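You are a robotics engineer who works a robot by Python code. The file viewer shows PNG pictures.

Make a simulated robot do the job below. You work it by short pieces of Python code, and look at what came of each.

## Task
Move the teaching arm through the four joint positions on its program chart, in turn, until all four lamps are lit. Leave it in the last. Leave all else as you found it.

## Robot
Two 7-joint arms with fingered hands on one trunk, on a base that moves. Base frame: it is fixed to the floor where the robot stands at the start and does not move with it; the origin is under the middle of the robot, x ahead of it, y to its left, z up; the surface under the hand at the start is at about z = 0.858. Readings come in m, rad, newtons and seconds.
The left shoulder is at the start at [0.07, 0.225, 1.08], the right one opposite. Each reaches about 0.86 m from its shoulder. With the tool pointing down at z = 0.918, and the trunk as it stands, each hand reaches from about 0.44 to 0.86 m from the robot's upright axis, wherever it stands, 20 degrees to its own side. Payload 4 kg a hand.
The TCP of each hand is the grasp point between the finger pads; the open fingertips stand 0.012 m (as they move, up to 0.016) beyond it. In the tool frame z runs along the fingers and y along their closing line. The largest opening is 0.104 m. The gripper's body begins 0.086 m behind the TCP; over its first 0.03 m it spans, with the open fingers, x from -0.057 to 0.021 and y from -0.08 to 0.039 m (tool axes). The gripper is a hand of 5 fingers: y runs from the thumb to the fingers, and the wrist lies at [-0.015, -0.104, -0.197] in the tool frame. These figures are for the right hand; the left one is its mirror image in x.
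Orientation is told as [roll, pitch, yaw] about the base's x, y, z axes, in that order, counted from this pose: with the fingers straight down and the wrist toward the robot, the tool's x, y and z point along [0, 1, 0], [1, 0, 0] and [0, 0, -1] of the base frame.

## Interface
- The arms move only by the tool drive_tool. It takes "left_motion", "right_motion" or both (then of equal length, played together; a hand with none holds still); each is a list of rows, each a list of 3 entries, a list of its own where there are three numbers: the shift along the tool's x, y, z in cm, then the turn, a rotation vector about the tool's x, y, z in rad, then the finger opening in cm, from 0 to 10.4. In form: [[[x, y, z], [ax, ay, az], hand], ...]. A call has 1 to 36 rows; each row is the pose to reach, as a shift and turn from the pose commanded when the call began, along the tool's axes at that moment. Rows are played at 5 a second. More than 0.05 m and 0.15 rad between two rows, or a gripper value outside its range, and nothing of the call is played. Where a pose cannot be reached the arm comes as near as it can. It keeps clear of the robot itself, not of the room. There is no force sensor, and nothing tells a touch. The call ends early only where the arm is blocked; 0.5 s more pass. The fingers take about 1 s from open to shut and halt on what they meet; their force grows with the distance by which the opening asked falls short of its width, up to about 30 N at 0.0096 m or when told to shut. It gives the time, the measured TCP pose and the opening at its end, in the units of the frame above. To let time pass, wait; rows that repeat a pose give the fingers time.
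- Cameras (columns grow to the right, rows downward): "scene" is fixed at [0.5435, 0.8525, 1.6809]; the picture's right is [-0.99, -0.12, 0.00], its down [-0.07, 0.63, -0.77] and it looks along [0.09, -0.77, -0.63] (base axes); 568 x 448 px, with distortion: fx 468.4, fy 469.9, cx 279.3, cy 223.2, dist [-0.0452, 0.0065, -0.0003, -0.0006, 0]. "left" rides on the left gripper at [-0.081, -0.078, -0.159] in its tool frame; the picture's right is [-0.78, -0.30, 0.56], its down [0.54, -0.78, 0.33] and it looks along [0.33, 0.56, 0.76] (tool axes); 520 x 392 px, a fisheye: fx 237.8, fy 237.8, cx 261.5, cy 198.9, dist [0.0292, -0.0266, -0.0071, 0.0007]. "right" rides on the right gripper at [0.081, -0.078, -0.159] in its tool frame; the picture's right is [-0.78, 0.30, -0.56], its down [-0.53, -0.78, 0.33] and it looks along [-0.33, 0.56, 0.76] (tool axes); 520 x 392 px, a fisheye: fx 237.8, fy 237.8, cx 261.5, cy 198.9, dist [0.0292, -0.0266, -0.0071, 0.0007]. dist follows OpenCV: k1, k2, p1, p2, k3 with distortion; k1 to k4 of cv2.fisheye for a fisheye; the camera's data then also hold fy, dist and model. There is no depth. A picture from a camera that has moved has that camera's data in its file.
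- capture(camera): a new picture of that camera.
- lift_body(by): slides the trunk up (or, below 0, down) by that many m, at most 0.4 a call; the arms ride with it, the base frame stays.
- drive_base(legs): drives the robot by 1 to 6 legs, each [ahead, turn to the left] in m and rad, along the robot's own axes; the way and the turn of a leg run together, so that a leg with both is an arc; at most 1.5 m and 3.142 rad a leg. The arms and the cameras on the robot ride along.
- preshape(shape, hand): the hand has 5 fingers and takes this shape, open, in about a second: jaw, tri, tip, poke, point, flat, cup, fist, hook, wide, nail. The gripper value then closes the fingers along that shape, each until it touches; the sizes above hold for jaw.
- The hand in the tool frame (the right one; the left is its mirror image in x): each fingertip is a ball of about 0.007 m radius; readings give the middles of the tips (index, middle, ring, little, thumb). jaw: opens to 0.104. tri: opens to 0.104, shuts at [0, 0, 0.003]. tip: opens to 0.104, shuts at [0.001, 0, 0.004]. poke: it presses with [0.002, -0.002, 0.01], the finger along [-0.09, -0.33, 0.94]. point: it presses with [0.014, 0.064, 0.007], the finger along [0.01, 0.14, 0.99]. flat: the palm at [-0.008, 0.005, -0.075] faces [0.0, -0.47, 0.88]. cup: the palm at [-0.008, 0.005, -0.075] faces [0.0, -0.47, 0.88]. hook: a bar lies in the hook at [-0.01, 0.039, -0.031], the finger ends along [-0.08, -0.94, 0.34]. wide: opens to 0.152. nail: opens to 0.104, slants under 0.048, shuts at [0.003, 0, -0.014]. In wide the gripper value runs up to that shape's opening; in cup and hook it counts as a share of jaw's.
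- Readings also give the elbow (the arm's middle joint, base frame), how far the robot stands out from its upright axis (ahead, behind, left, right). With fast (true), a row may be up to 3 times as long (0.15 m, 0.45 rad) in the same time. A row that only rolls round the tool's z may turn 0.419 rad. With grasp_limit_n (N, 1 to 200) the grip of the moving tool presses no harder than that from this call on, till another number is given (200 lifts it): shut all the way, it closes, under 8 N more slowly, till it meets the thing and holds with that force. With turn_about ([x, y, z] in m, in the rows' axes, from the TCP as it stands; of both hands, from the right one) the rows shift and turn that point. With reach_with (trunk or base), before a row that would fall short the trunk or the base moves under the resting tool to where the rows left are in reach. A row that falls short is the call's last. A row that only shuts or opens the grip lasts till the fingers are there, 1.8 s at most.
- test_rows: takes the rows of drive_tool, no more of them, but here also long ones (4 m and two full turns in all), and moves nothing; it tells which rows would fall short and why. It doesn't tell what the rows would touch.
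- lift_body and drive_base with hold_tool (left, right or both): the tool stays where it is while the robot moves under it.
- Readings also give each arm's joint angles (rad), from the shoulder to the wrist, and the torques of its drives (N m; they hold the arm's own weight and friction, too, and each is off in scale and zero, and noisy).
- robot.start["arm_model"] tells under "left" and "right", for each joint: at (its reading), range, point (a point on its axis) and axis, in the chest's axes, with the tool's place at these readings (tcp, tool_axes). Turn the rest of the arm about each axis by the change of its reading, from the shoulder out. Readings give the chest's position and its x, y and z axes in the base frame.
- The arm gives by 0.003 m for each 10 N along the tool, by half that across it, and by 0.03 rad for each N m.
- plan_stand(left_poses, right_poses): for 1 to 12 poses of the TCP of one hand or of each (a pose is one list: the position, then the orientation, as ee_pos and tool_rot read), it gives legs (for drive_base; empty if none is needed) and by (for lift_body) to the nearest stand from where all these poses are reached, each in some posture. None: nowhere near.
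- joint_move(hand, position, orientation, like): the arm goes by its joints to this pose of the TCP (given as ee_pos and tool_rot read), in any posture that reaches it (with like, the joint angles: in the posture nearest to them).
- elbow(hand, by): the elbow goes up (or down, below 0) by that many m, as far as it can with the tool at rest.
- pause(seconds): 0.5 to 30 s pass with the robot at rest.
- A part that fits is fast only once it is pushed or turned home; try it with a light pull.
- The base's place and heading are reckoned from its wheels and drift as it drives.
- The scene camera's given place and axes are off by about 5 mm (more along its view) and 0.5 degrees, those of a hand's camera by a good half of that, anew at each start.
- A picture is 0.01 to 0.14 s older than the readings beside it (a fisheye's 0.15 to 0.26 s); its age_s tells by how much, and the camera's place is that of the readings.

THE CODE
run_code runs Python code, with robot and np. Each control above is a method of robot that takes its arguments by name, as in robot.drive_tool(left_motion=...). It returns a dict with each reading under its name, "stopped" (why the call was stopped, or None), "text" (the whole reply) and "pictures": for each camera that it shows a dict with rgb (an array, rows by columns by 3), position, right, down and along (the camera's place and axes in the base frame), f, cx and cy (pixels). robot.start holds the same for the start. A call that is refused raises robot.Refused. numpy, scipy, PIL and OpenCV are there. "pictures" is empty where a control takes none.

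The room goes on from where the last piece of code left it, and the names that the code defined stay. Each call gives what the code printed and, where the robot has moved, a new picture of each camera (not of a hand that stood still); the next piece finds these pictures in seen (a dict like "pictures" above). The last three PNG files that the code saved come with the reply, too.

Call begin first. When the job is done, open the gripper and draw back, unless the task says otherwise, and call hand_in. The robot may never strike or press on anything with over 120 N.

Request:
begin()

```text
The code runs in /workdir/runs/start0.
clock: 0.0
left_ee_pos: [0.3943, 0.4662, 1.0338]
left_tool_rot: [0.001, 0.0, 0.001]
left_finger_gap: 0.1035
left_shape: jaw
left_fingertips: [[-0.0056, 0.058, 0.0028], [0.011, 0.0598, 0.0033], [0.0278, 0.0606, -0.0002], [0.0425, 0.057, -0.0186], [-0.0001, -0.0589, 0.0018]]
left_joint angles: [0.079, 1.283, 0.714, 2.039, 1.408, -1.792, 0.276]
left_joint torques: [7.17, 14.69, 5.41, -0.62, -0.11, 0.82, -0.24]
left_elbow: [0.092, 0.545, 1.0016]
right_ee_pos: [0.5247, 0.021, 1.0876]
right_tool_rot: [0.0, 0.001, -0.001]
right_finger_gap: 0.1034
right_shape: jaw
right_fingertips: [[0.0057, 0.0577, 0.0036], [-0.0109, 0.0588, 0.0043], [-0.0278, 0.0592, -0.0005], [-0.0431, 0.0563, -0.0195], [0.0001, -0.0595, 0.0021]]
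right_joint angles: [1.803, 0.215, -1.203, 1.639, -1.972, 1.85, -1.85]
right_joint torques: [13.11, -0.85, 5.33, -1.51, -0.97, -0.06, -0.01]
right_elbow: [0.3856, -0.2764, 1.1634]
trunk travel left (down, up): [-0.575, 0.365]
robot x, y, heading: [0.0029, 0.0008, -0.004]
stands out: [0.6, 0.27, 0.613, 0.344]
chest position: [-0.0005, 0.0001, 1.0807]
chest axes: [[1.0, 0.0, -0.0002], [0.0, 1.0, -0.0002], [0.0002, 0.0002, 1.0]]
at 0 s; pictures: scene, right, left
```

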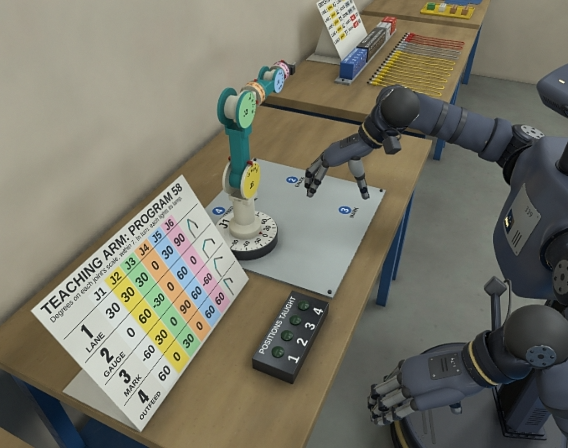

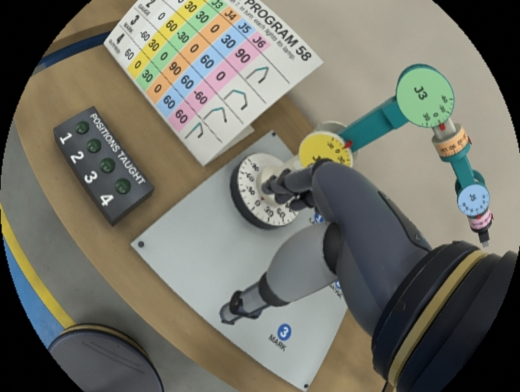

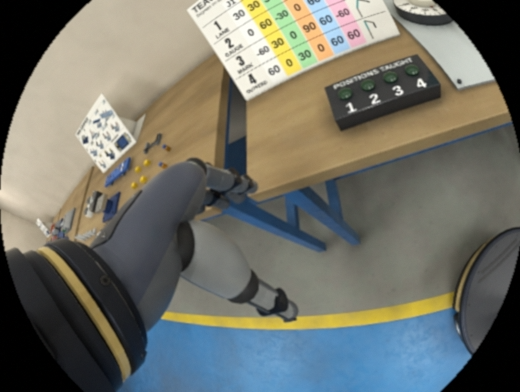

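```python
from PIL import Image
import cv2, json
print(robot.start.keys())
P=robot.start['pictures']
for k,v in P.items():
    print(k,{a:(b if a!='rgb' else b.shape) for a,b in v.items()})
print(robot.start['arm_model'])
def crop(img,box,s,name):
    im=Image.fromarray(img).crop(box)
    im=im.resize((int(im.width*s),int(im.height*s)),Image.BICUBIC)
    im.save(name)
crop(P['scene']['rgb'],(20,160,270,440),4,'a.png')
crop(P['scene']['rgb'],(180,40,400,310),4,'b.png')
crop(P['right']['rgb'],(80,0,520,270),3,'c.png')
```

```text
dict_keys(['stopped', 'text', 'clock', 'left_ee_pos', 'left_tool_rot', 'left_finger_gap', 'left_shape', 'left_fingertips', 'left_joint angles', 'left_joint torques', 'left_elbow', 'right_ee_pos', 'right_tool_rot', 'right_finger_gap', 'right_shape', 'right_fingertips', 'right_joint angles', 'right_joint torques', 'right_elbow', 'trunk travel left (down, up)', 'robot x, y, heading', 'stands out', 'chest position', 'chest axes', 'pictures', 'arm_model'])
scene {'position': array([0.5435, 0.8525, 1.6809]), 'right': array([-0.9933, -0.1157,  0.    ]), 'down': array([-0.0734,  0.6299, -0.7732]), 'along': array([ 0.0895, -0.768 , -0.6342]), 'f': 468.4, 'cx': 279.3, 'cy': 223.2, 'fy': 469.9, 'dist': array([-0.0452,  0.0065, -0.0003, -0.0006,  0.    ]), 'model': 'radial', 'age_s': 0.03, 'rgb': (448, 568, 3)}
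right {'position': array([0.4456, 0.1011, 1.2484]), 'right': array([ 0.2975, -0.7745,  0.5583]), 'down': array([-0.7757, -0.5369, -0.3317]), 'along': array([ 0.5567, -0.3344, -0.7605]), 'f': 237.8, 'cx': 261.5, 'cy': 198.9, 'fy': 237.8, 'dist': array([ 0.0292, -0.0266, -0.0071,  0.0007]), 'model': 'fisheye', 'age_s': 0.242, 'rgb': (392, 520, 3)}
left {'position': array([0.3161, 0.3863, 1.1928]), 'right': array([-0.296 , -0.7772, -0.5553]), 'down': array([-0.7774,  0.5337, -0.3328]), 'along': array([ 0.5551,  0.3331, -0.7621]), 'f': 237.8, 'cx': 261.5, 'cy': 198.9, 'fy': 237.8, 'dist': array([ 0.0292, -0.0266, -0.0071,  0.0007]), 'model': 'fisheye', 'age_s': 0.229, 'rgb': (392, 520, 3)}
{'left': {'at': [0.07889, 1.28229, 0.71471, 2.03907, 1.409, -1.79176, 0.27646], 'range': [[-1.15192, 2.96706], [-0.40143, 2.56563], [-2.56563, 2.56563], [0.03491, 2.51327], [-2.86234, 2.86234], [-2.00713, 2.00713], [-3.00197, 3.00197]], 'point': [[0.0698, 0.1548, 0.0001], [0.0698, 0.2248, 0.0001], [0.0721, 0.3197, -0.0279], [0.0913, 0.5449, -0.0797], [0.1593, 0.5372, -0.0051], [0.2895, 0.4811, 0.1509], [0.3226, 0.481, 0.107]], 'axis': [[0.0, -1.0, -0.0002], [0.9969, 0.0, 0.079], [-0.0225, -0.9587, 0.2834], [0.7105, -0.2147, -0.6701], [-0.6175, 0.2665, -0.7401], [-0.2187, -0.9619, -0.1639], [-0.6018, 0.0007, 0.7986]], 'slides': [False, False, False, False, False, False, False], 'tcp': [0.3939, 0.4659, -0.0464], 'tool_axes': [[0.0007, 1.0, -0.0003], [1.0, -0.0007, 0.0], [0.0, -0.0003, -1.0]]}, 'right': {'at': [1.80275, 0.21485, -1.20253, 1.63869, -1.97135, 1.85005, -1.8504], 'range': [[-1.15192, 2.96706], [-0.40143, 2.56563], [-2.56563, 2.56563], [0.03491, 2.51327], [-2.86234, 2.86234], [-2.00713, 2.00713], [-3.00197, 3.00197]], 'point': [[0.0698, -0.1552, 0.0], [0.0698, -0.2252, 0.0], [0.164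, -0.2463, 0.0223], [0.3858, -0.2774, 0.0821], [0.4095, -0.1887, 0.1248], [0.4192, 0.006, 0.2049], [0.4523, 0.006, 0.161]], 'axis': [[0.0, -1.0, -0.0002], [0.23, 0.0002, -0.9732], [0.9508, -0.2132, 0.2247], [-0.2893, -0.3519, 0.8902], [0.0461, 0.9238, 0.3801], [-0.7676, 0.2762, -0.5783], [0.6018, 0.0003, -0.7987]], 'slides': [False, False, False, False, False, False, False], 'tcp': [0.5237, 0.0211, 0.0077], 'tool_axes': [[0.0001, 1.0, 0.0004], [1.0, -0.0001, -0.0001], [-0.0001, 0.0004, -1.0]]}}
at 0 s; pictures: a.png, b.png, c.png
```

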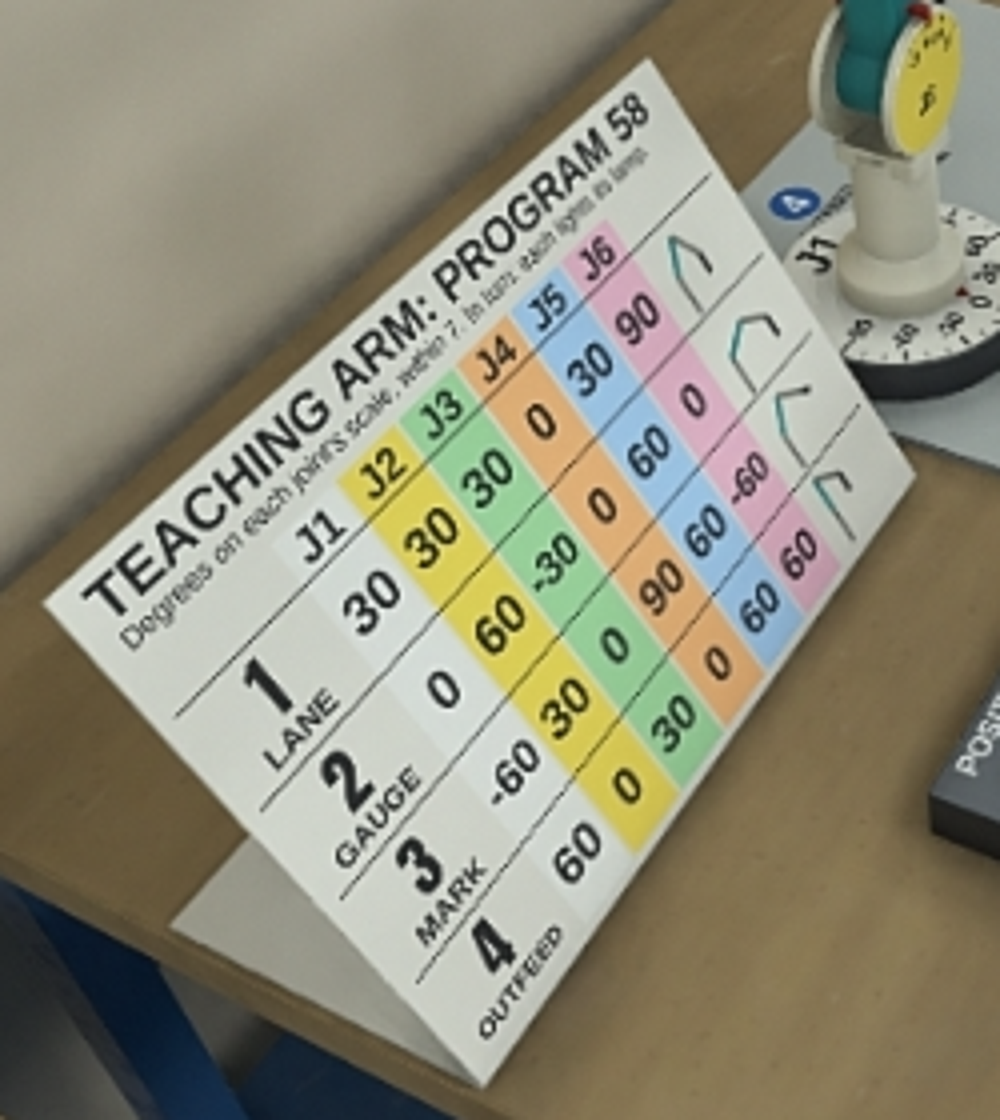

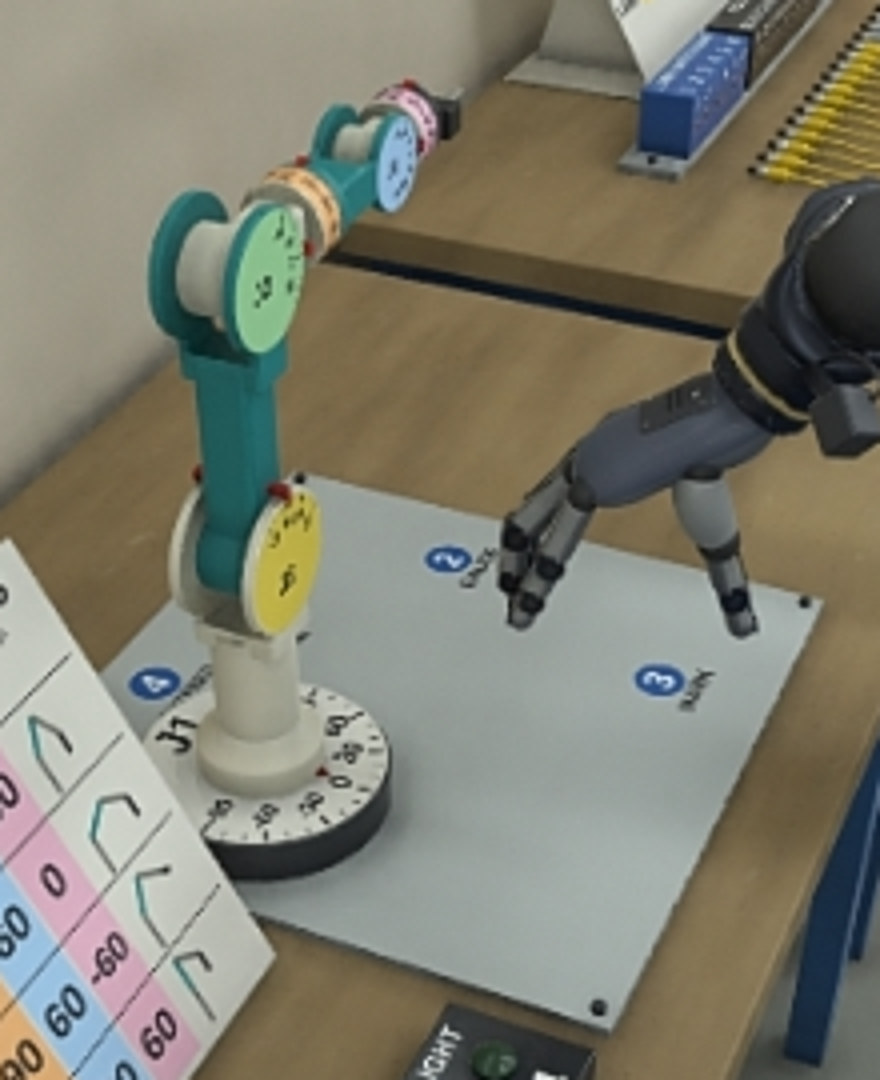

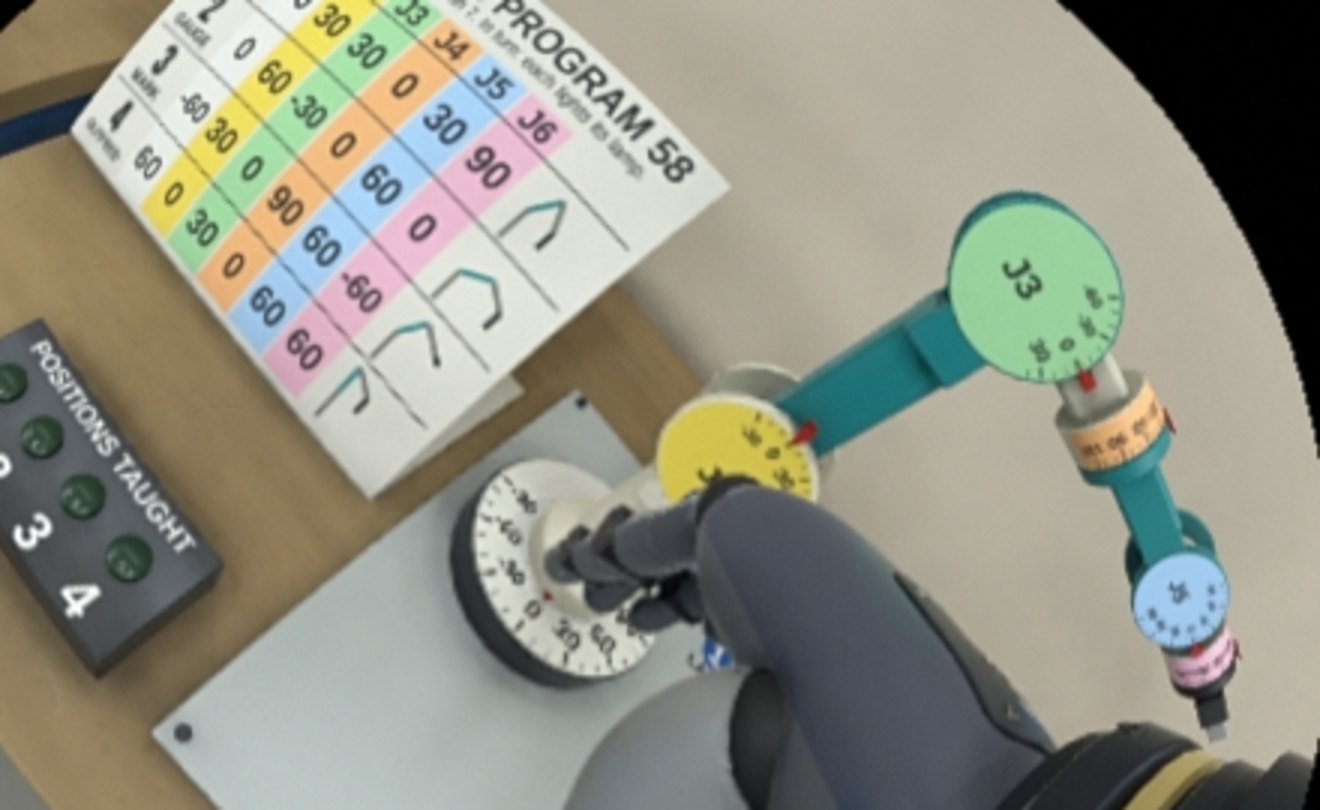

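```python
from scipy.spatial.transform import Rotation as Rot
from scipy.optimize import least_squares
from PIL import ImageDraw
def camR(c):
    R=np.array([c['right'],c['down'],c['along']],float)
    u,s,vt=np.linalg.svd(R); return u@vt
def proj(c,X):
    X=np.atleast_2d(np.array(X,float))
    p=(X-np.array(c['position']))@camR(c).T
    d=c['dist']
    if c['model']=='fisheye':
        r=np.hypot(p[:,0],p[:,1]); th=np.arctan2(r,p[:,2])
        td=th*(1+d[0]*th**2+d[1]*th**4+d[2]*th**6+d[3]*th**8)
        s=td/np.maximum(r,1e-9)
        return np.stack([c['f']*p[:,0]*s+c['cx'],c['fy']*p[:,1]*s+c['cy']],1)
    x=p[:,0]/p[:,2]; y=p[:,1]/p[:,2]; r2=x*x+y*y
    k=1+d[0]*r2+d[1]*r2**2+d[4]*r2**3
    xd=x*k+2*d[2]*x*y+d[3]*(r2+2*x*x); yd=y*k+d[2]*(r2+2*y*y)+2*d[3]*x*y
    return np.stack([c['f']*xd+c['cx'],c['fy']*yd+c['cy']],1)
def ray(c,uv):
    d=c['dist']; x=(uv[0]-c['cx'])/c['f']; y=(uv[1]-c['cy'])/c['fy']
    if c['model']=='fisheye':
        td=np.hypot(x,y); th=td
        for i in range(30):
            th=td/(1+d[0]*th**2+d[1]*th**4+d[2]*th**6+d[3]*th**8)
        v=np.array([x/td*np.sin(th),y/td*np.sin(th),np.cos(th)])
    else:
        K=np.array([[c['f'],0,c['cx']],[0,c['fy'],c['cy']],[0,0,1]])
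        q=cv2.undistortPoints(np.array([[uv]],float),K,np.array(d,float))[0,0]
        v=np.array([q[0],q[1],1]); v/=np.linalg.norm(v)
    return camR(c).T@v
def tri(obs):
    A=np.zeros((3,3)); b=np.zeros(3)
    for c,uv in obs:
        r=ray(c,uv); M=np.eye(3)-np.outer(r,r); A+=M; b+=M@np.array(c['position'])
    X=np.linalg.solve(A,b)
    return X,[np.round(proj(c,X)[0]-uv,1) for c,uv in obs]
def onz(c,uv,z):
    r=ray(c,uv); p=np.array(c['position']); return p+r*(z-p[2])/r[2]
np.set_printoptions(precision=4,suppress=True,linewidth=150)
S=P['scene'];Rr=P['right'];L=P['left']
def sb(x,y): return (180+x/4-0.5,40+y/4-0.5)
def rc(x,y): return (80+x/3-0.5,y/3-0.5)
for n,a,b in [('J2',sb(285,562),rc(737,468)),('J3',sb(267,279),rc(1035,292)),('J5',sb(398,163),rc(1180,601)),('tip',sb(458,97),rc(1215,735)),('bolt',sb(598,1007),rc(183,733)),('J1ptr',sb(322,772),rc(547,597)),('m3',sb(659,680),(284,332))]:
    print(n,tri([(S,a),(Rr,b)]))
for n,a in [('b1',sb(598,1007)),('b2',sb(804,602)),('b3',sb(300,479)),('m2',sb(447,559)),('m3',sb(659,680)),('m4',sb(154,684))]:
    print(n,onz(S,a,0.862))
print(onz(Rr,rc(581,402),0.862),onz(Rr,rc(716,655),0.862))
```

```text
J2 (array([ 0.7171, -0.0532,  1.0594]), [array([-0.1, -0.5]), array([-0.7,  0.2])])
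J3 (array([ 0.7219, -0.0603,  1.2316]), [array([-0.3,  1.3]), array([2.2, 0.1])])
J5 (array([ 0.6714, -0.22  ,  1.2322]), [array([-0.9,  1.6]), array([2.4, 0.9])])
tip (array([ 0.647 , -0.3292,  1.2318]), [array([-1.6,  2. ]), array([2.5, 1.6])])
bolt (array([0.518 , 0.0982, 0.8656]), [array([-1.6, -0.7]), array([-1.7,  1.8])])
J1ptr (array([ 0.6995, -0.0509,  0.901 ]), [array([-0.3, -0.5]), array([-0.7,  0.4])])
m3 (array([ 0.4853, -0.2027,  0.8786]), [array([-0.9, -0.6]), array([-1.1,  1.1])])
b1 [0.5141 0.0966 0.862 ]
b2 [ 0.3732 -0.3314  0.862 ]
b3 [ 0.779 -0.46   0.862]
m2 [ 0.647  -0.3571  0.862 ]
m3 [ 0.4815 -0.2219  0.862 ]
m4 [ 0.8393 -0.1755  0.862 ]
[ 0.9235 -0.0332  0.862 ] [ 0.7811 -0.2346  0.862 ]
at 0 s; pictures: none, as the robot has not moved
```

```python
R0=np.array([[0,1,0],[1,0,0],[0,0,-1.]])
def rpy2R(a): return Rot.from_euler('xyz',a).as_matrix()@R0
def R2rpy(R): return Rot.from_matrix(R@R0.T).as_euler('xyz')
def rv(v): return Rot.from_rotvec(v).as_matrix()
def unit(v): v=np.array(v,float); return v/np.linalg.norm(v)
last=robot.start
cmd={h:[np.array(last[h+'_ee_pos']),rpy2R(last[h+'_tool_rot'])] for h in('left','right')}
grip={'left':10.4,'right':10.4}
def meas(h,r=None):
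    r=r or last
    return np.array(r[h+'_ee_pos']),rpy2R(r[h+'_tool_rot'])
def sync(h): cmd[h]=list(meas(h))
def interp(a,b,dp=0.03,da=0.12,n=None):
    w=Rot.from_matrix(b[1]@a[1].T).as_rotvec()
    n=n or max(1,int(np.ceil(max(np.linalg.norm(b[0]-a[0])/dp,np.linalg.norm(w)/da))))
    return [(a[0]+(b[0]-a[0])*t,rv(w*t)@a[1]) for t in np.arange(1,n+1)/n]
def mkrows(h,poses,g=None):
    p0,Rc=cmd[h]
    g=grip[h] if g is None else g
    gs=g if hasattr(g,'__len__') else [g]*len(poses)
    return [[(Rc.T@(p-p0)*100).tolist(),Rot.from_matrix(Rc.T@R).as_rotvec().tolist(),float(gg)] for (p,R),gg in zip(poses,gs)]
def status(h):
    p,R=meas(h); e=p-cmd[h][0]; w=Rot.from_matrix(R@cmd[h][1].T).as_rotvec()
    print(h,'t',last['clock'],'pos',p,'err mm',np.round(e*1000,1),'rot err deg',np.round(np.degrees(w),1),'gap',last[h+'_finger_gap'],'q',last[h+'_joint angles'],'stopped',last['stopped'])
def play(h,poses,g=None,quiet=False,**kw):
    global last
    if g is not None: grip[h]=g
    for i in range(0,len(poses),36):
        ch=poses[i:i+36]
        last=robot.drive_tool(**{h+'_motion':mkrows(h,ch)},**kw)
        cmd[h]=[np.array(ch[-1][0]),np.array(ch[-1][1])]
        if last['stopped']:
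            print('STOPPED',last['text']); status(h); sync(h); return False
    if not quiet: status(h)
    return True
def goto(h,p,R=None,g=None,dp=0.03,da=0.12,**kw):
    R=cmd[h][1] if R is None else R
    return play(h,interp(cmd[h],(np.array(p,float),R),dp,da),g,**kw)
def test(h,poses):
    return robot.test_rows(**{h+'_motion':mkrows(h,poses)})['text']
def frame(z,yhint):
    z=unit(z); y=unit(np.array(yhint,float)-z*np.dot(yhint,z)); return np.stack([np.cross(y,z),y,z],1)
CAMP={'right':np.array([0.081,-0.078,-0.159]),'left':np.array([-0.081,-0.078,-0.159])}
CAMR={h:camR(P[h])@meas(h,robot.start)[1] for h in('left','right')}
for h in CAMP: print(h,meas(h)[1].T@(P[h]['position']-meas(h)[0]),CAMR[h])
# robot arm FK
AM=robot.start['arm_model']
def rfk(h,q,full=False):
    m=AM[h]; Rm=np.eye(3); t=np.zeros(3); pts=[]; axs=[]
    for i in range(7):
        a=unit(m['axis'][i]); p=np.array(m['point'][i])
        pts.append(Rm@p+t); axs.append(Rm@a)
        Ri=rv(a*(q[i]-m['at'][i])); t=t+Rm@(p-Ri@p); Rm=Rm@Ri
    ch=np.array(last['chest position']); CA=np.array(last['chest axes']).T
    pos=ch+CA@(Rm@np.array(m['tcp'])+t); R=CA@Rm@np.array(m['tool_axes']).T
    if full: return pos,R,np.array(pts)@CA.T+ch,np.array(axs)@CA.T
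    return pos,R
print(rfk('right',last['right_joint angles']))
Rt=rpy2R([0,-0.5,0]); 
pt=np.array([0.53,-0.27,1.13])
print(test('right',interp(cmd['right'],(pt,Rt))))
```

```text
right [ 0.08   -0.0793 -0.1607] [[-0.7742  0.2977 -0.5586]
 [-0.5377 -0.7748  0.3325]
 [-0.3338  0.5577  0.7599]]
left [-0.0797 -0.0783 -0.1591] [[-0.7775 -0.2967  0.5545]
 [ 0.5342 -0.7768  0.3334]
 [ 0.3318  0.5554  0.7625]]
(array([0.5233, 0.0211, 1.0883]), array([[ 0.0006,  1.    ,  0.0006],
       [ 1.    , -0.0006, -0.0001],
       [-0.0001,  0.0006, -1.    ]]))
every row is in reach
right fingertips at the last pose, as now bent (base frame): [[0.582, -0.264, 1.155], [0.583, -0.281, 1.155], [0.581, -0.298, 1.158], [0.57, -0.313, 1.174], [0.479, -0.27, 1.1]]
at 0 s; pictures: scene
```

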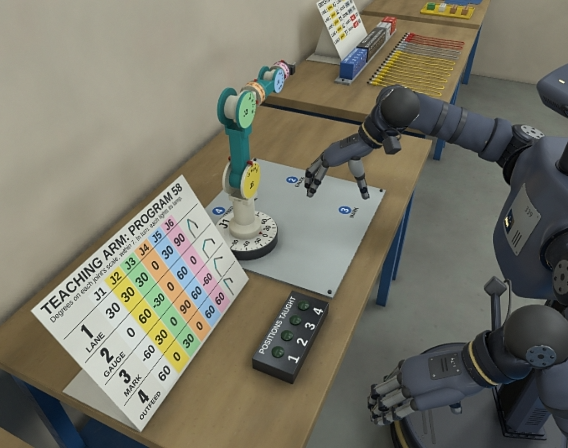

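```python
goto('right',[0.50,-0.25,1.11],rpy2R([0,-0.25,0]))
views=[]
def cap(c):
    r=robot.capture(camera=c); v=r['pictures'][c]; return v
def rect(c,X,fov=40,size=900,up=(0,0,1),name=None):
    # virtual pinhole view from camera c toward point X
    z=unit(np.array(X)-c['position']); x=unit(np.cross(z,up)); y=np.cross(z,x)
    f=size/2/np.tan(np.radians(fov/2))
    u,v=np.meshgrid(np.arange(size)-size/2,np.arange(size)-size/2)
    D=u.reshape(-1,1)*x+v.reshape(-1,1)*y+f*z
    m=proj(c,c['position']+D/f).astype(np.float32).reshape(size,size,2)
    im=cv2.remap(c['rgb'],m[...,0],m[...,1],cv2.INTER_CUBIC)
    vc=dict(position=np.array(c['position']),right=x,down=y,along=z,f=f,fy=f,cx=size/2,cy=size/2,dist=np.zeros(5),model='radial',rgb=im)
    if name: Image.fromarray(im).save(name)
    return vc
v1=cap('right'); r1=rect(v1,[0.68,-0.2,1.2],80,1200,name='a.png')
```

```text
right t 2.5 pos [ 0.4972 -0.2494  1.1088] err mm [-2.8  0.6 -1.2] rot err deg [0.2 0.  0.2] gap 0.1034 q [1.813, 1.103, -1.138, 2.142, -1.89, 1.583, -2.168] stopped None
at 2 s; pictures: scene, right, a.png
```

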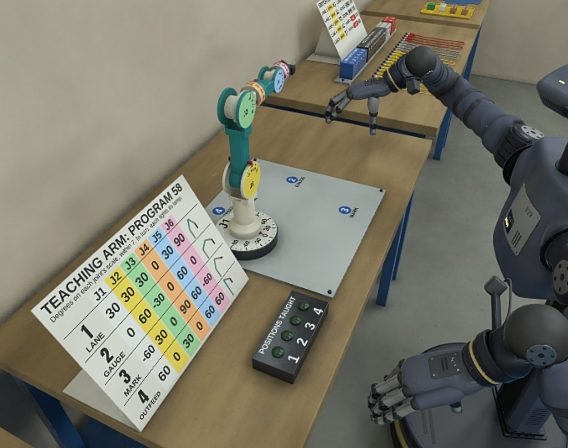

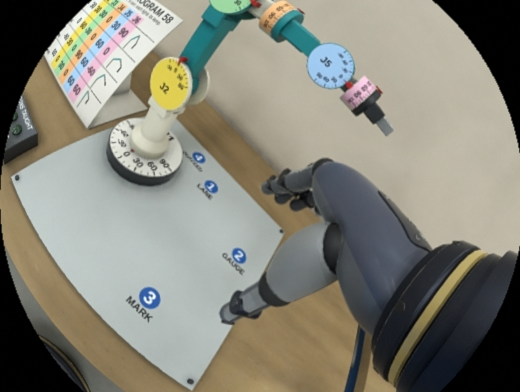

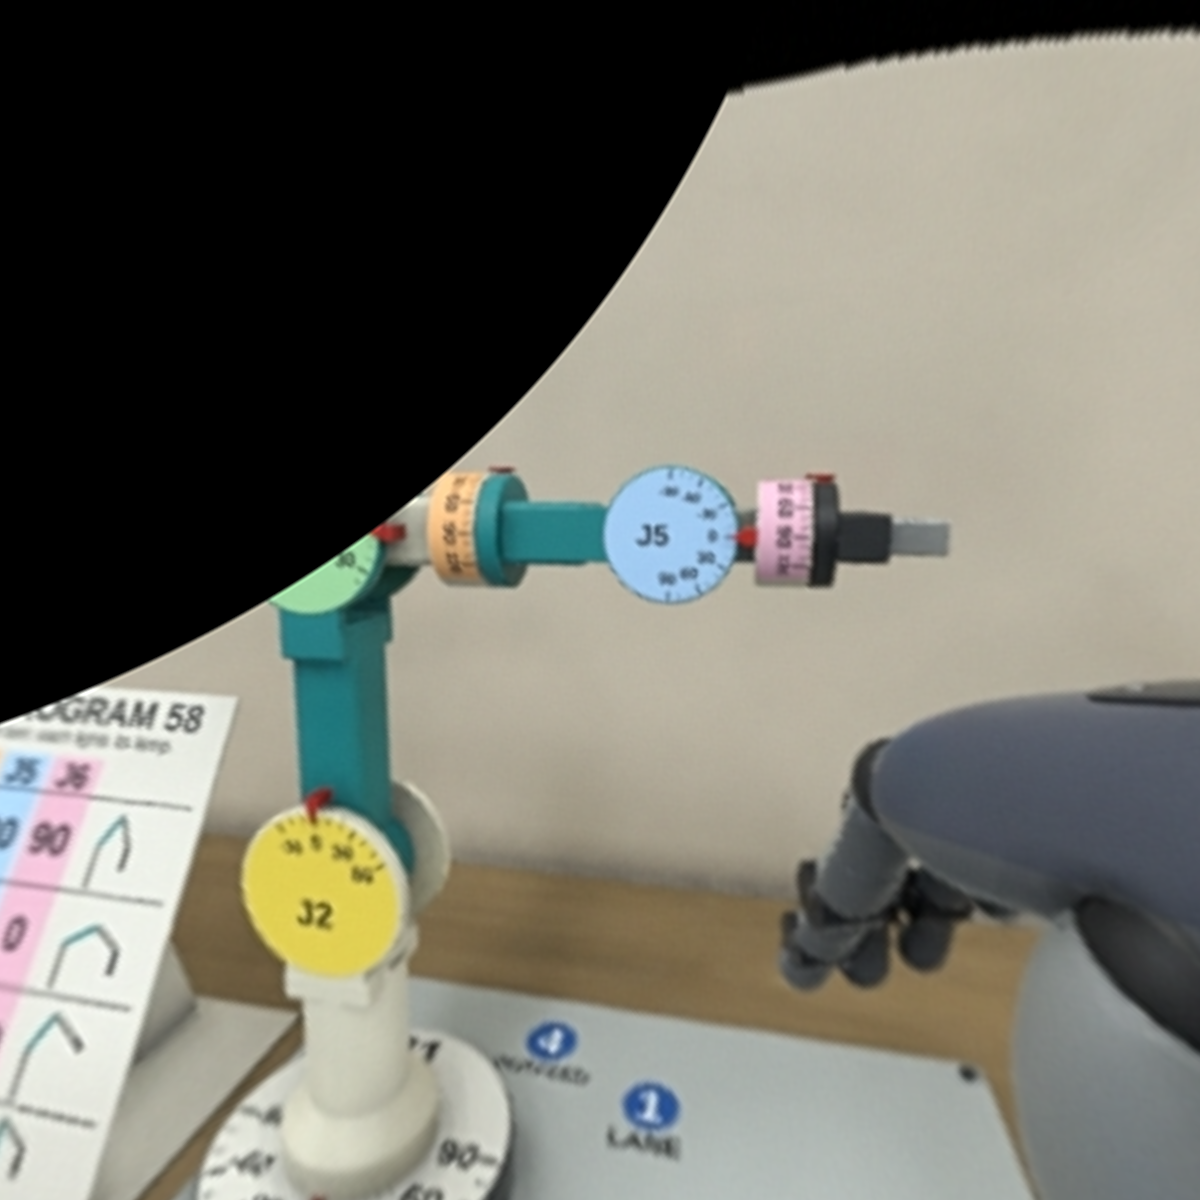

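```python
goto('right',[0.50,-0.22,1.22],rpy2R([0,-0.45,0.1]))
v2=cap('right'); r2=rect(v2,[0.68,-0.17,1.17],70,1200,name='a.png')
goto('right',[0.52,-0.45,1.25],rpy2R([0,-0.2,0.2]))
goto('right',[0.66,-0.45,1.27],rpy2R([0,0.0,0.35]))
v3=cap('right'); r3=rect(v3,[0.68,-0.25,1.23],60,1200,name='b.png')
```

```text
right t 3.8 pos [ 0.4997 -0.2191  1.2191] err mm [-0.3  0.9 -0.9] rot err deg [-0.1 -0.   0.2] gap 0.1034 q [1.96, 0.984, -1.047, 2.039, -1.887, 1.583, -2.251] stopped None
right t 5.9 pos [ 0.5174 -0.4202  1.2463] err mm [-2.6 29.8 -3.7] rot err deg [ 0.3 -1.7 -0.8] gap 0.1034 q [2.131, 1.145, -1.187, 1.419, -1.574, 1.616, -3.009] stopped None
right t 6.4 pos [ 0.5205 -0.4184  1.247 ] err mm [-139.5   31.6  -23. ] rot err deg [  3.4 -12.8  -9.4] gap 0.1034 q [2.128, 1.141, -1.187, 1.415, -1.576, 1.613, -3.009] stopped None
at 6 s; pictures: scene, right, a.png, b.png
```

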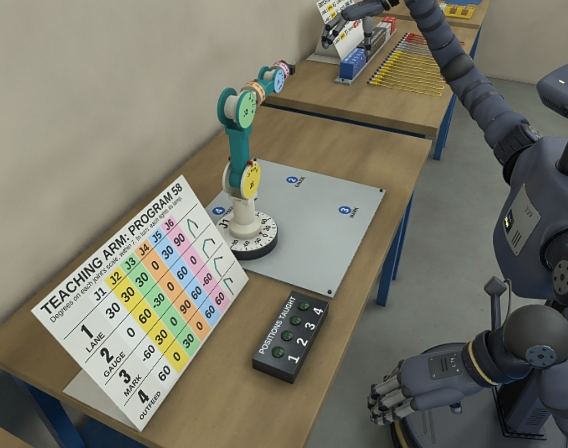

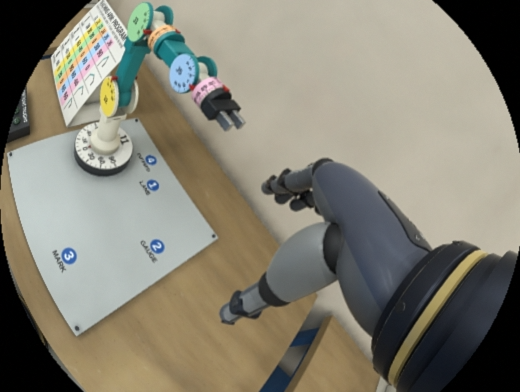

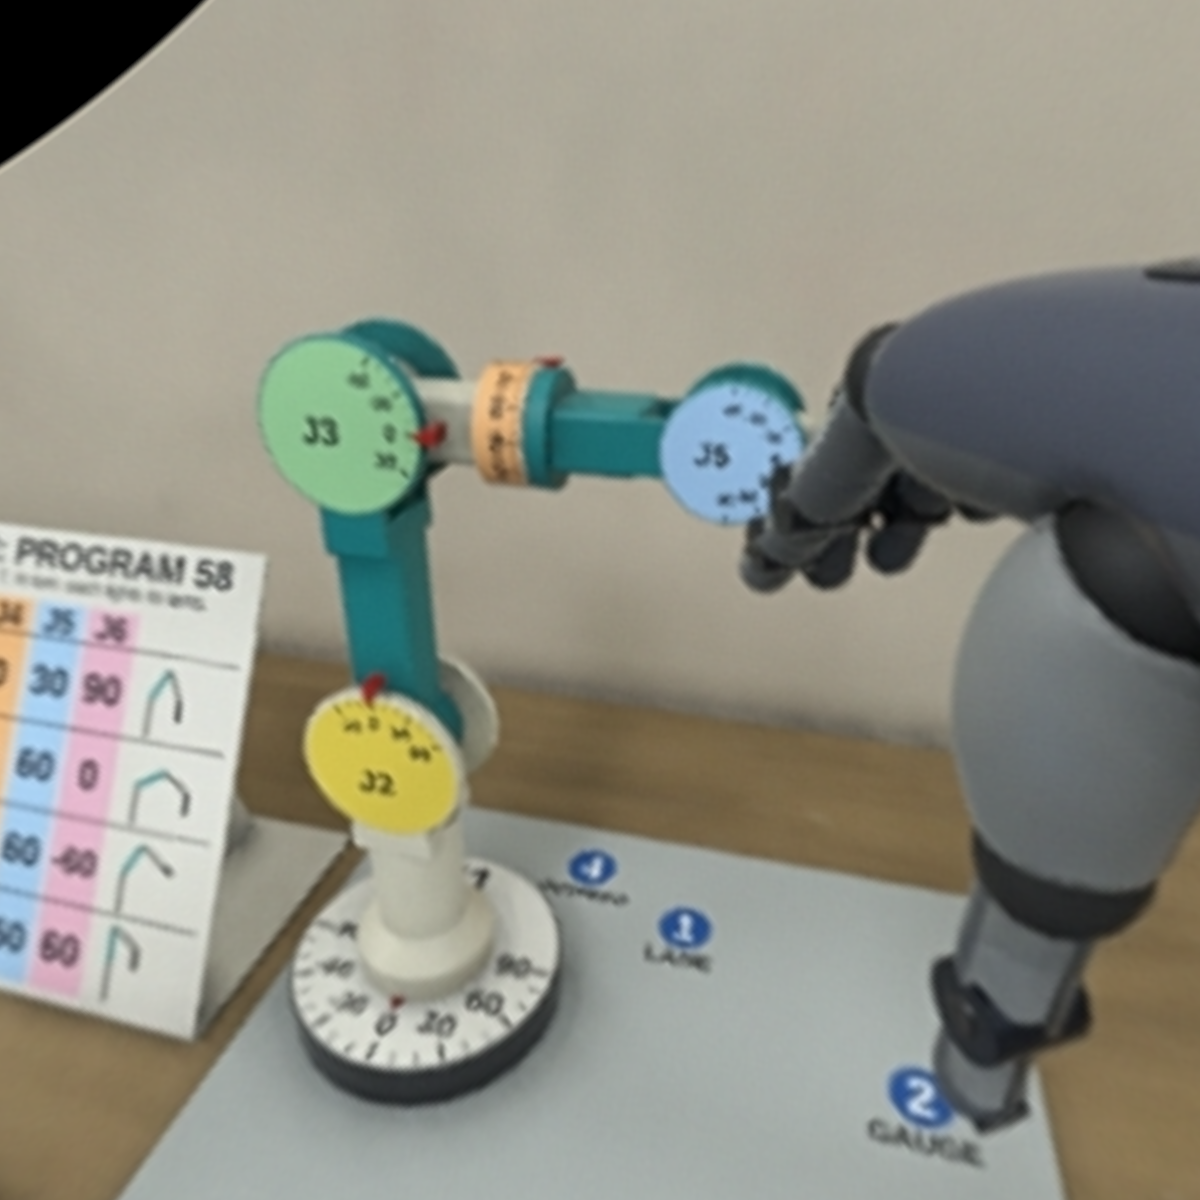

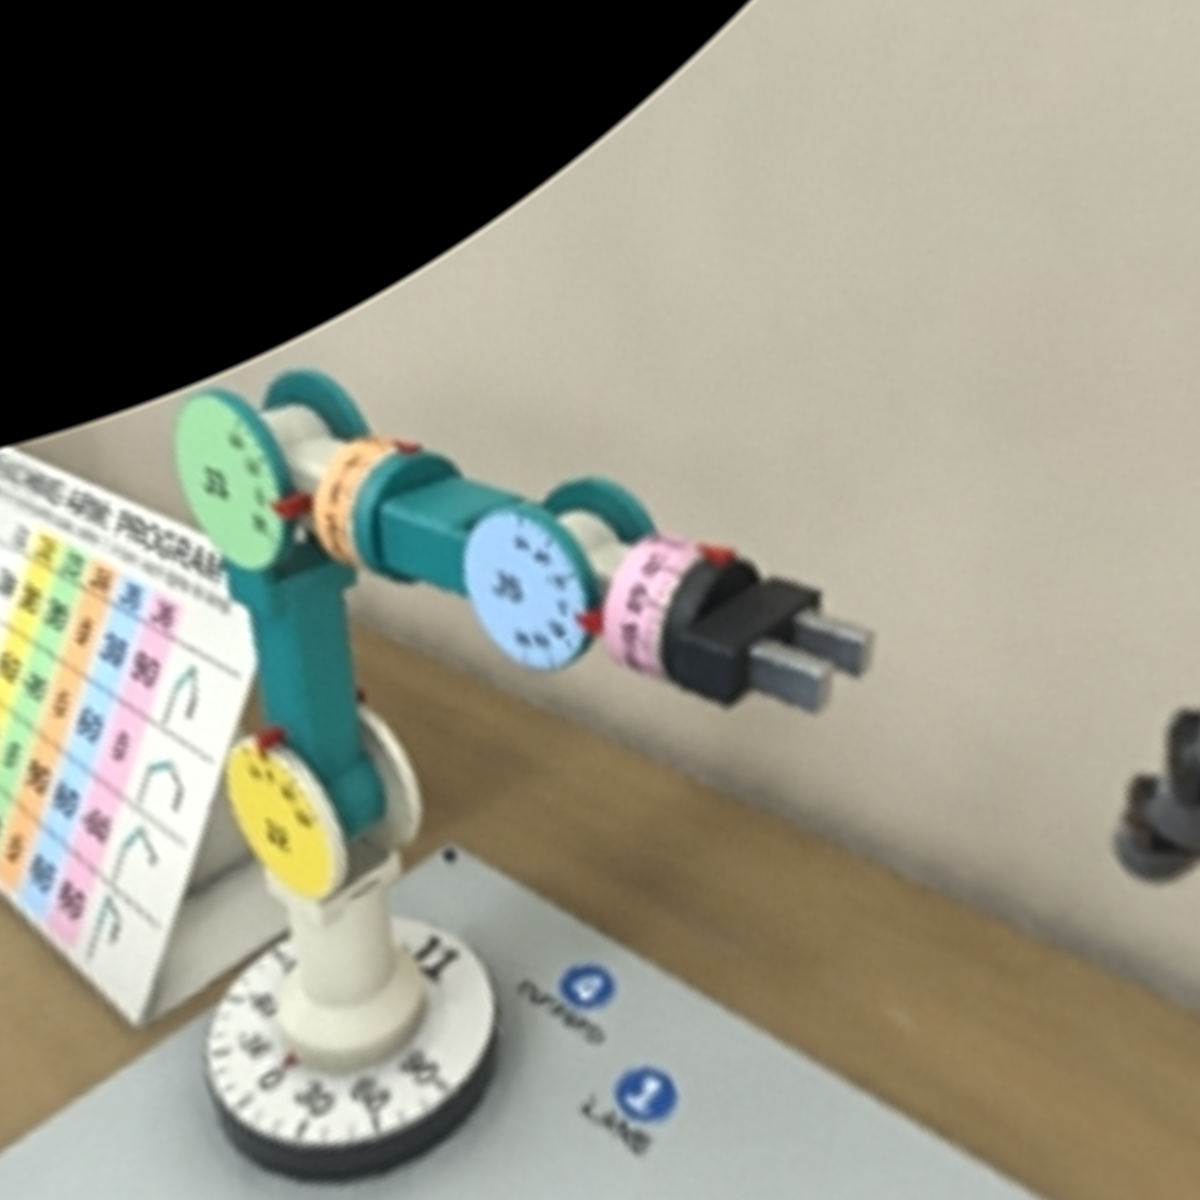

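```python
print(last['text']); print(last.keys())
sync('right')
print(test('right',[cmd['right']]))
obs={
'm4':[(r1,(552,1041)),(r2,(592,868)),(r3,(587,987)),(S,sb(154,684))],
'm1':[(r1,(651,1106)),(r2,(685,929)),(r3,(645,1097))],
'J2':[(r1,(322,893)),(r2,(381,764)),(r3,(281,821)),(S,sb(285,562)),(Rr,rc(737,468))],
'J3':[(r2,(339,424)),(r3,(226,481)),(S,sb(267,279)),(Rr,rc(1035,292))],
'J5':[(r1,(671,535)),(r2,(732,452)),(r3,(523,589)),(S,sb(398,163)),(Rr,rc(1180,601))],
'p1':[(r2,(397,1001)),(r3,(291,1060)),(S,sb(322,772)),(Rr,rc(547,597))],
'p4':[(r1,(502,469)),(r2,(550,362)),(r3,(408,447))],
'p6':[(r1,(821,478)),(r3,(718,555)),(S,sb(410,85))],
'tipn':[(r1,(949,539)),(r3,(824,690))],
}
for k,o in obs.items():
    X,e=tri(o); print(k,X,e)
```

```text
clock: 6.4
left_ee_pos: [0.3945, 0.4661, 1.0338]
left_tool_rot: [0.001, 0.0, 0.001]
left_finger_gap: 0.1035
left_shape: jaw
left_fingertips: [[-0.0056, 0.058, 0.0028], [0.011, 0.0598, 0.0033], [0.0278, 0.0606, -0.0002], [0.0425, 0.057, -0.0186], [-0.0001, -0.0589, 0.0018]]
left_joint angles: [0.08, 1.285, 0.714, 2.039, 1.41, -1.792, 0.278]
left_joint torques: [7.09, 14.22, 5.42, -0.69, -0.07, 0.8, -0.26]
left_elbow: [0.0926, 0.5439, 1.0009]
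right_ee_pos: [0.5205, -0.4184, 1.247]
right_tool_rot: [-0.002, -0.231, 0.186]
right_finger_gap: 0.1034
right_shape: jaw
right_fingertips: [[0.0057, 0.0577, 0.0036], [-0.0109, 0.0588, 0.0043], [-0.0278, 0.0592, -0.0005], [-0.0431, 0.0563, -0.0195], [0.0001, -0.0595, 0.0021]]
right_joint angles: [2.128, 1.141, -1.187, 1.415, -1.576, 1.613, -3.009]
right_joint torques: [6.77, -9.1, 4.09, -0.31, -0.33, -0.82, -0.05]
right_elbow: [0.195, -0.5196, 1.1676]
right hand out of reach, approached as far as the arm can: row 1 (row 1: joint 7 at its end (1 is at the shoulder); short by 0.027 m and 0.052 rad)
right joints allow a turn about the tool's z of: [2.094, 0.0]
trunk travel left (down, up): [-0.575, 0.365]
robot x, y, heading: [0.0029, 0.0008, -0.004]
stands out: [0.593, 0.27, 0.613, 0.584]
chest position: [0.0003, 0.0001, 1.0787]
chest axes: [[1.0, 0.0, -0.0003], [0.0, 1.0, -0.0002], [0.0003, 0.0002, 1.0]]
dict_keys(['stopped', 'text', 'clock', 'left_ee_pos', 'left_tool_rot', 'left_finger_gap', 'left_shape', 'left_fingertips', 'left_joint angles', 'left_joint torques', 'left_elbow', 'right_ee_pos', 'right_tool_rot', 'right_finger_gap', 'right_shape', 'right_fingertips', 'right_joint angles', 'right_joint torques', 'right_elbow', 'right hand out of reach, approached as far as the arm can', "right joints allow a turn about the tool's z of", 'trunk travel left (down, up)', 'robot x, y, heading', 'stands out', 'chest position', 'chest axes', 'pictures'])
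every row is in reach
right fingertips at the last pose, as now bent (base frame): [[0.573, -0.403, 1.257], [0.578, -0.42, 1.256], [0.58, -0.437, 1.26], [0.577, -0.453, 1.278], [0.462, -0.43, 1.232]]
m4 [ 0.8419 -0.1777  0.8625] [array([-6.2, -4.2]), array([6. , 6.3]), array([-1.3,  1. ]), array([-0.7, -0.7])]
m1 [ 0.7819 -0.2388  0.8614] [array([-6.6, -4.8]), array([5.8, 5.4]), array([ 0.7, -1.5])]
J2 [ 0.7227 -0.0614  1.0531] [array([-10.8,  -6.3]), array([6.9, 6.8]), array([-2.4, -1.4]), array([-1.8, -0.3]), array([0.3, 2.8])]
J3 [ 0.7235 -0.0612  1.2326] [array([4.1, 8. ]), array([-5.5, -1.8]), array([-1. ,  0.7]), array([ 2.9, -0.3])]
J5 [ 0.6737 -0.2247  1.2314] [array([-9.8, -9.2]), array([8.8, 9.9]), array([-0.7,  2.7]), array([-1.7,  1.1]), array([2.2, 1.5])]
p1 [ 0.7035 -0.0542  0.8985] [array([1.7, 7. ]), array([-6. ,  0.5]), array([-1.6, -0.7]), array([0.5, 0.1])]
p4 [ 0.7252 -0.1545  1.2582] [array([-8.7, -4.7]), array([7.7, 6.8]), array([ 2.5, -2. ])]
p6 [ 0.671  -0.2915  1.2548] [array([ 2. , -9.6]), array([0.5, 5.9]), array([-0.4,  1. ])]
tipn [ 0.6464 -0.3312  1.2293] [array([-5.2, -5.8]), array([4.3, 9.9])]
at 6 s; pictures: scene
```

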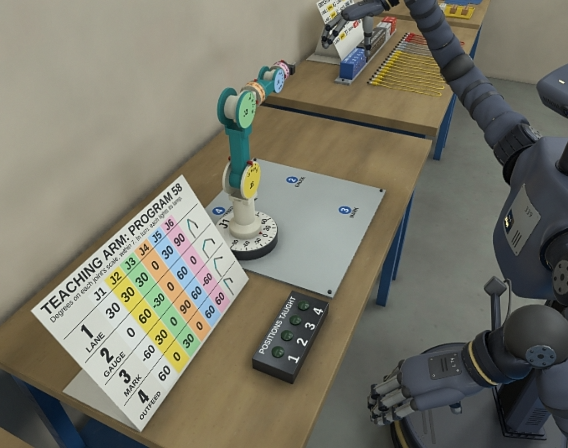

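```python
import time
def short(r): return [k for k in r if 'out of reach' in k]
def play(h,poses,g=None,quiet=False,**kw):
    global last
    if g is not None: grip[h]=g
    for i in range(0,len(poses),36):
        ch=poses[i:i+36]
        last=robot.drive_tool(**{h+'_motion':mkrows(h,ch)},**kw)
        cmd[h]=[np.array(ch[-1][0]),np.array(ch[-1][1])]
        if last['stopped'] or short(last):
            print('STOPPED/SHORT',last['stopped'],[(k,last[k]) for k in short(last)]); status(h); sync(h)
            raise RuntimeError('move ended early')
    if not quiet: status(h)
    return True
def wait(s=0.6):
    global last
    last=robot.pause(seconds=s)
def shot(c,s=0.6):
    if s: wait(s)
    return cap(c)
LIM={h:np.array(AM[h]['range']) for h in AM}
def rik(h,p,R,q0,w=0.02,it=60):
    q=np.array(q0,float); lo,hi=LIM[h].T; mid=(lo+hi)/2; half=(hi-lo)/2
    for i in range(it):
        pos,Rc,pts,axs=rfk(h,q,True)
        e=np.r_[p-pos,0.3*Rot.from_matrix(R@Rc.T).as_rotvec()]
        J=np.r_[np.cross(axs,pos-pts).T,0.3*axs.T]
        Jp=J.T@np.linalg.inv(J@J.T+1e-4*np.eye(6))
        dq=Jp@e+(np.eye(7)-np.linalg.pinv(J)@J)@(-w*((q-mid)/half)**5*5)
        n=np.abs(dq).max()
        if n>0.3: dq*=0.3/n
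        q=np.clip(q+dq,lo,hi)
        if n<2e-4: break
    pos,Rc,pts,axs=rfk(h,q,True)
    return q,np.linalg.norm(p-pos),np.linalg.norm(Rot.from_matrix(R@Rc.T).as_rotvec()),pts
def margin(h,q): return np.minimum(q-LIM[h][:,0],LIM[h][:,1]-q)
def hs(yaw,pitch=0,roll=0,h='right'):
    # handshake pose: tool z along yaw (deg), pitched down by pitch, index on top
    B=np.array([[0,0,1],[0,-1,0],[1,0,0.]]) if h=='right' else np.array([[0,0,1],[0,1,0],[-1,0,0.]])
    return Rot.from_euler('xyz',[roll,pitch,yaw],degrees=True).as_matrix()@B
seedsR=[[1.2,0.5,-0.7,1.5,-1.9,1.5,-1.8],[1.2,0.5,-0.7,1.5,1.2,-1.5,1.3],[0.8,0.4,0,1.3,0,0.3,0],[0.8,0.4,0,1.3,0,-0.3,0]]
for name,p,R in [('down',[0.66,-0.45,1.27],rpy2R([0,0,0.35]))]+[('hs%d'%y,[0.78,-0.235,0.98],hs(y)) for y in(-30,0,30,60,90,120)]:
    for s in seedsR:
        q,ep,er,pts=rik('right',np.array(p),R,s)
        print(name,np.round(q,2),round(ep,4),round(er,3),round(margin('right',q).min(),2),np.round(pts[3],2))
```

```text
down [ 2.17  0.57 -1.1   0.34 -1.84  1.71 -2.98] 0.0422 0.686 0.03 [ 0.3  -0.39  1.25]
down [ 2.14  0.54 -0.87  0.33  1.06 -1.77 -0.54] 0.0464 0.059 0.24 [ 0.31 -0.38  1.25]
down [ 2.14  0.54 -0.88  0.33  1.07 -1.77 -0.54] 0.0463 0.059 0.24 [ 0.31 -0.38  1.25]
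down [ 2.24  0.42 -0.66  0.03  0.78 -1.7  -0.68] 0.0446 0.061 0.0 [ 0.3  -0.35  1.28]
hs-30 [ 1.55 -0.09 -2.26  0.53 -2.49  1.68  0.35] 0.0 0.0 0.3 [ 0.4  -0.18  1.06]
hs-30 [ 1.13 -0.2  -0.39  0.53 -1.29 -1.54  3.  ] 0.0022 0.058 0.0 [ 0.37 -0.15  0.96]
hs-30 [ 1.12 -0.35  0.21  0.53  1.24  1.37 -0.08] 0.0 0.0 0.05 [ 0.36 -0.11  0.96]
hs-30 [ 1.16 -0.4   0.61  0.54  0.85  1.28 -0.03] 0.0319 0.046 0.0 [ 0.36 -0.11  0.97]
hs0 [ 1.79  0.28 -2.35  1.3  -2.75  1.46  0.61] 0.0 0.0 0.11 [ 0.39 -0.3   1.13]
hs0 [ 0.74 -0.03 -0.27  1.3  -1.09 -1.01  2.6 ] 0.0 0.0 0.37 [ 0.31 -0.21  0.85]
hs0 [ 0.71 -0.25  0.04  1.3   1.82  0.79 -0.65] 0.0 0.0 0.15 [ 0.29 -0.14  0.85]
hs0 [ 0.72 -0.29  0.1   1.3   1.77  0.74 -0.66] 0.0001 0.0 0.11 [ 0.29 -0.13  0.85]
hs30 [ 0.76 -0.39  0.57  1.48 -2.86  0.54 -2.34] 0.0174 0.134 0.0 [ 0.29 -0.11  0.86]
hs30 [ 0.63  0.11 -0.08  1.48 -0.22 -0.56  1.9 ] 0.0 0.0 0.52 [ 0.28 -0.26  0.83]
hs30 [ 0.64 -0.11  0.18  1.48 -0.08 -0.53  1.44] 0.0 0.0 0.29 [ 0.28 -0.19  0.83]
hs30 [ 0.64 -0.08  0.15  1.48 -0.09 -0.53  1.5 ] 0.0 0.0 0.32 [ 0.28 -0.2   0.83]
hs60 [ 0.87  0.63 -0.6   1.22 -1.59  0.27 -2.24] 0.0 0.0 0.76 [ 0.29 -0.41  0.91]
hs60 [ 0.79  0.49 -0.33  1.22  1.38 -0.42  0.85] 0.0 0.0 0.9 [ 0.29 -0.38  0.88]
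hs60 [ 0.75  0.26  0.03  1.22  1.16 -0.66  0.71] 0.0 0.0 0.66 [ 0.3  -0.31  0.86]
hs60 [ 0.76  0.2   0.13  1.22  1.1  -0.72  0.66] 0.0 0.0 0.6 [ 0.31 -0.29  0.86]
hs90 [ 1.34  0.32 -0.09  0.09 -1.36  1.25 -3.  ] 0.012 0.28 0.0 [ 0.38 -0.33  1.03]
hs90 [ 1.37  0.32  0.01  0.03  1.68 -1.26 -0.17] 0.0106 0.005 0.0 [ 0.38 -0.33  1.04]
hs90 [ 1.22  0.34 -0.12  0.33  1.81 -1.21 -0.01] 0.0118 0.003 0.3 [ 0.37 -0.33  0.99]
hs90 [ 1.37  0.32  0.1   0.03  1.59 -1.26 -0.17] 0.0104 0.004 0.0 [ 0.38 -0.33  1.04]
hs120 [ 1.41  0.33 -0.27  0.03 -1.26  1.74 -3.  ] 0.1156 0.262 0.0 [ 0.38 -0.33  1.05]
hs120 [ 1.41  0.33 -0.25  0.03  1.86 -1.74 -0.11] 0.1177 0.03 0.0 [ 0.38 -0.33  1.05]
hs120 [ 1.42  0.33 -0.74  0.05  2.34 -1.71 -0.1 ] 0.116 0.037 0.01 [ 0.39 -0.32  1.04]
hs120 [ 1.41  0.33 -0.18  0.03  1.78 -1.74 -0.12] 0.1167 0.033 0.0 [ 0.38 -0.33  1.05]
at 6 s; pictures: none, as the robot has not moved
```

```python
V0=[]
V0.append(shot('right'))
goto('right',[0.52,-0.30,1.30],rpy2R([0,-0.35,0.0])); V0.append(shot('right',1.0))
goto('right',[0.52,-0.24,1.13],rpy2R([0,-0.55,0.15])); V0.append(shot('right',1.0))
goto('right',[0.54,-0.05,1.12],rpy2R([0,-0.5,0.0])); V0.append(shot('right',1.0))
V0.append(cap('scene'))
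RV=[rect(v,[0.69,-0.17,1.13],75,1200,name='v%d.png'%i) for i,v in enumerate(V0[:4])]
```

```text
right t 8.4 pos [ 0.5198 -0.304   1.3017] err mm [-0.2 -4.   1.7] rot err deg [-0.1  0.1 -0.1] gap 0.1034 q [2.239, 0.941, -1.218, 1.599, -1.761, 1.66, -2.524] stopped None
right t 11.2 pos [ 0.5189 -0.2424  1.1318] err mm [-1.1 -2.4  1.8] rot err deg [-0.1  0.3 -0.1] gap 0.1038 q [1.855, 1.243, -1.26, 2.241, -2.061, 1.201, -2.194] stopped None
right t 14.0 pos [ 0.5384 -0.0494  1.1218] err mm [-1.6  0.6  1.8] rot err deg [ 0.1  0.1 -0.2] gap 0.1038 q [1.957, 0.517, -1.415, 2.061, -2.257, 1.658, -1.679] stopped None
at 15 s; pictures: scene, right, v1.png, v2.png, v3.png
```

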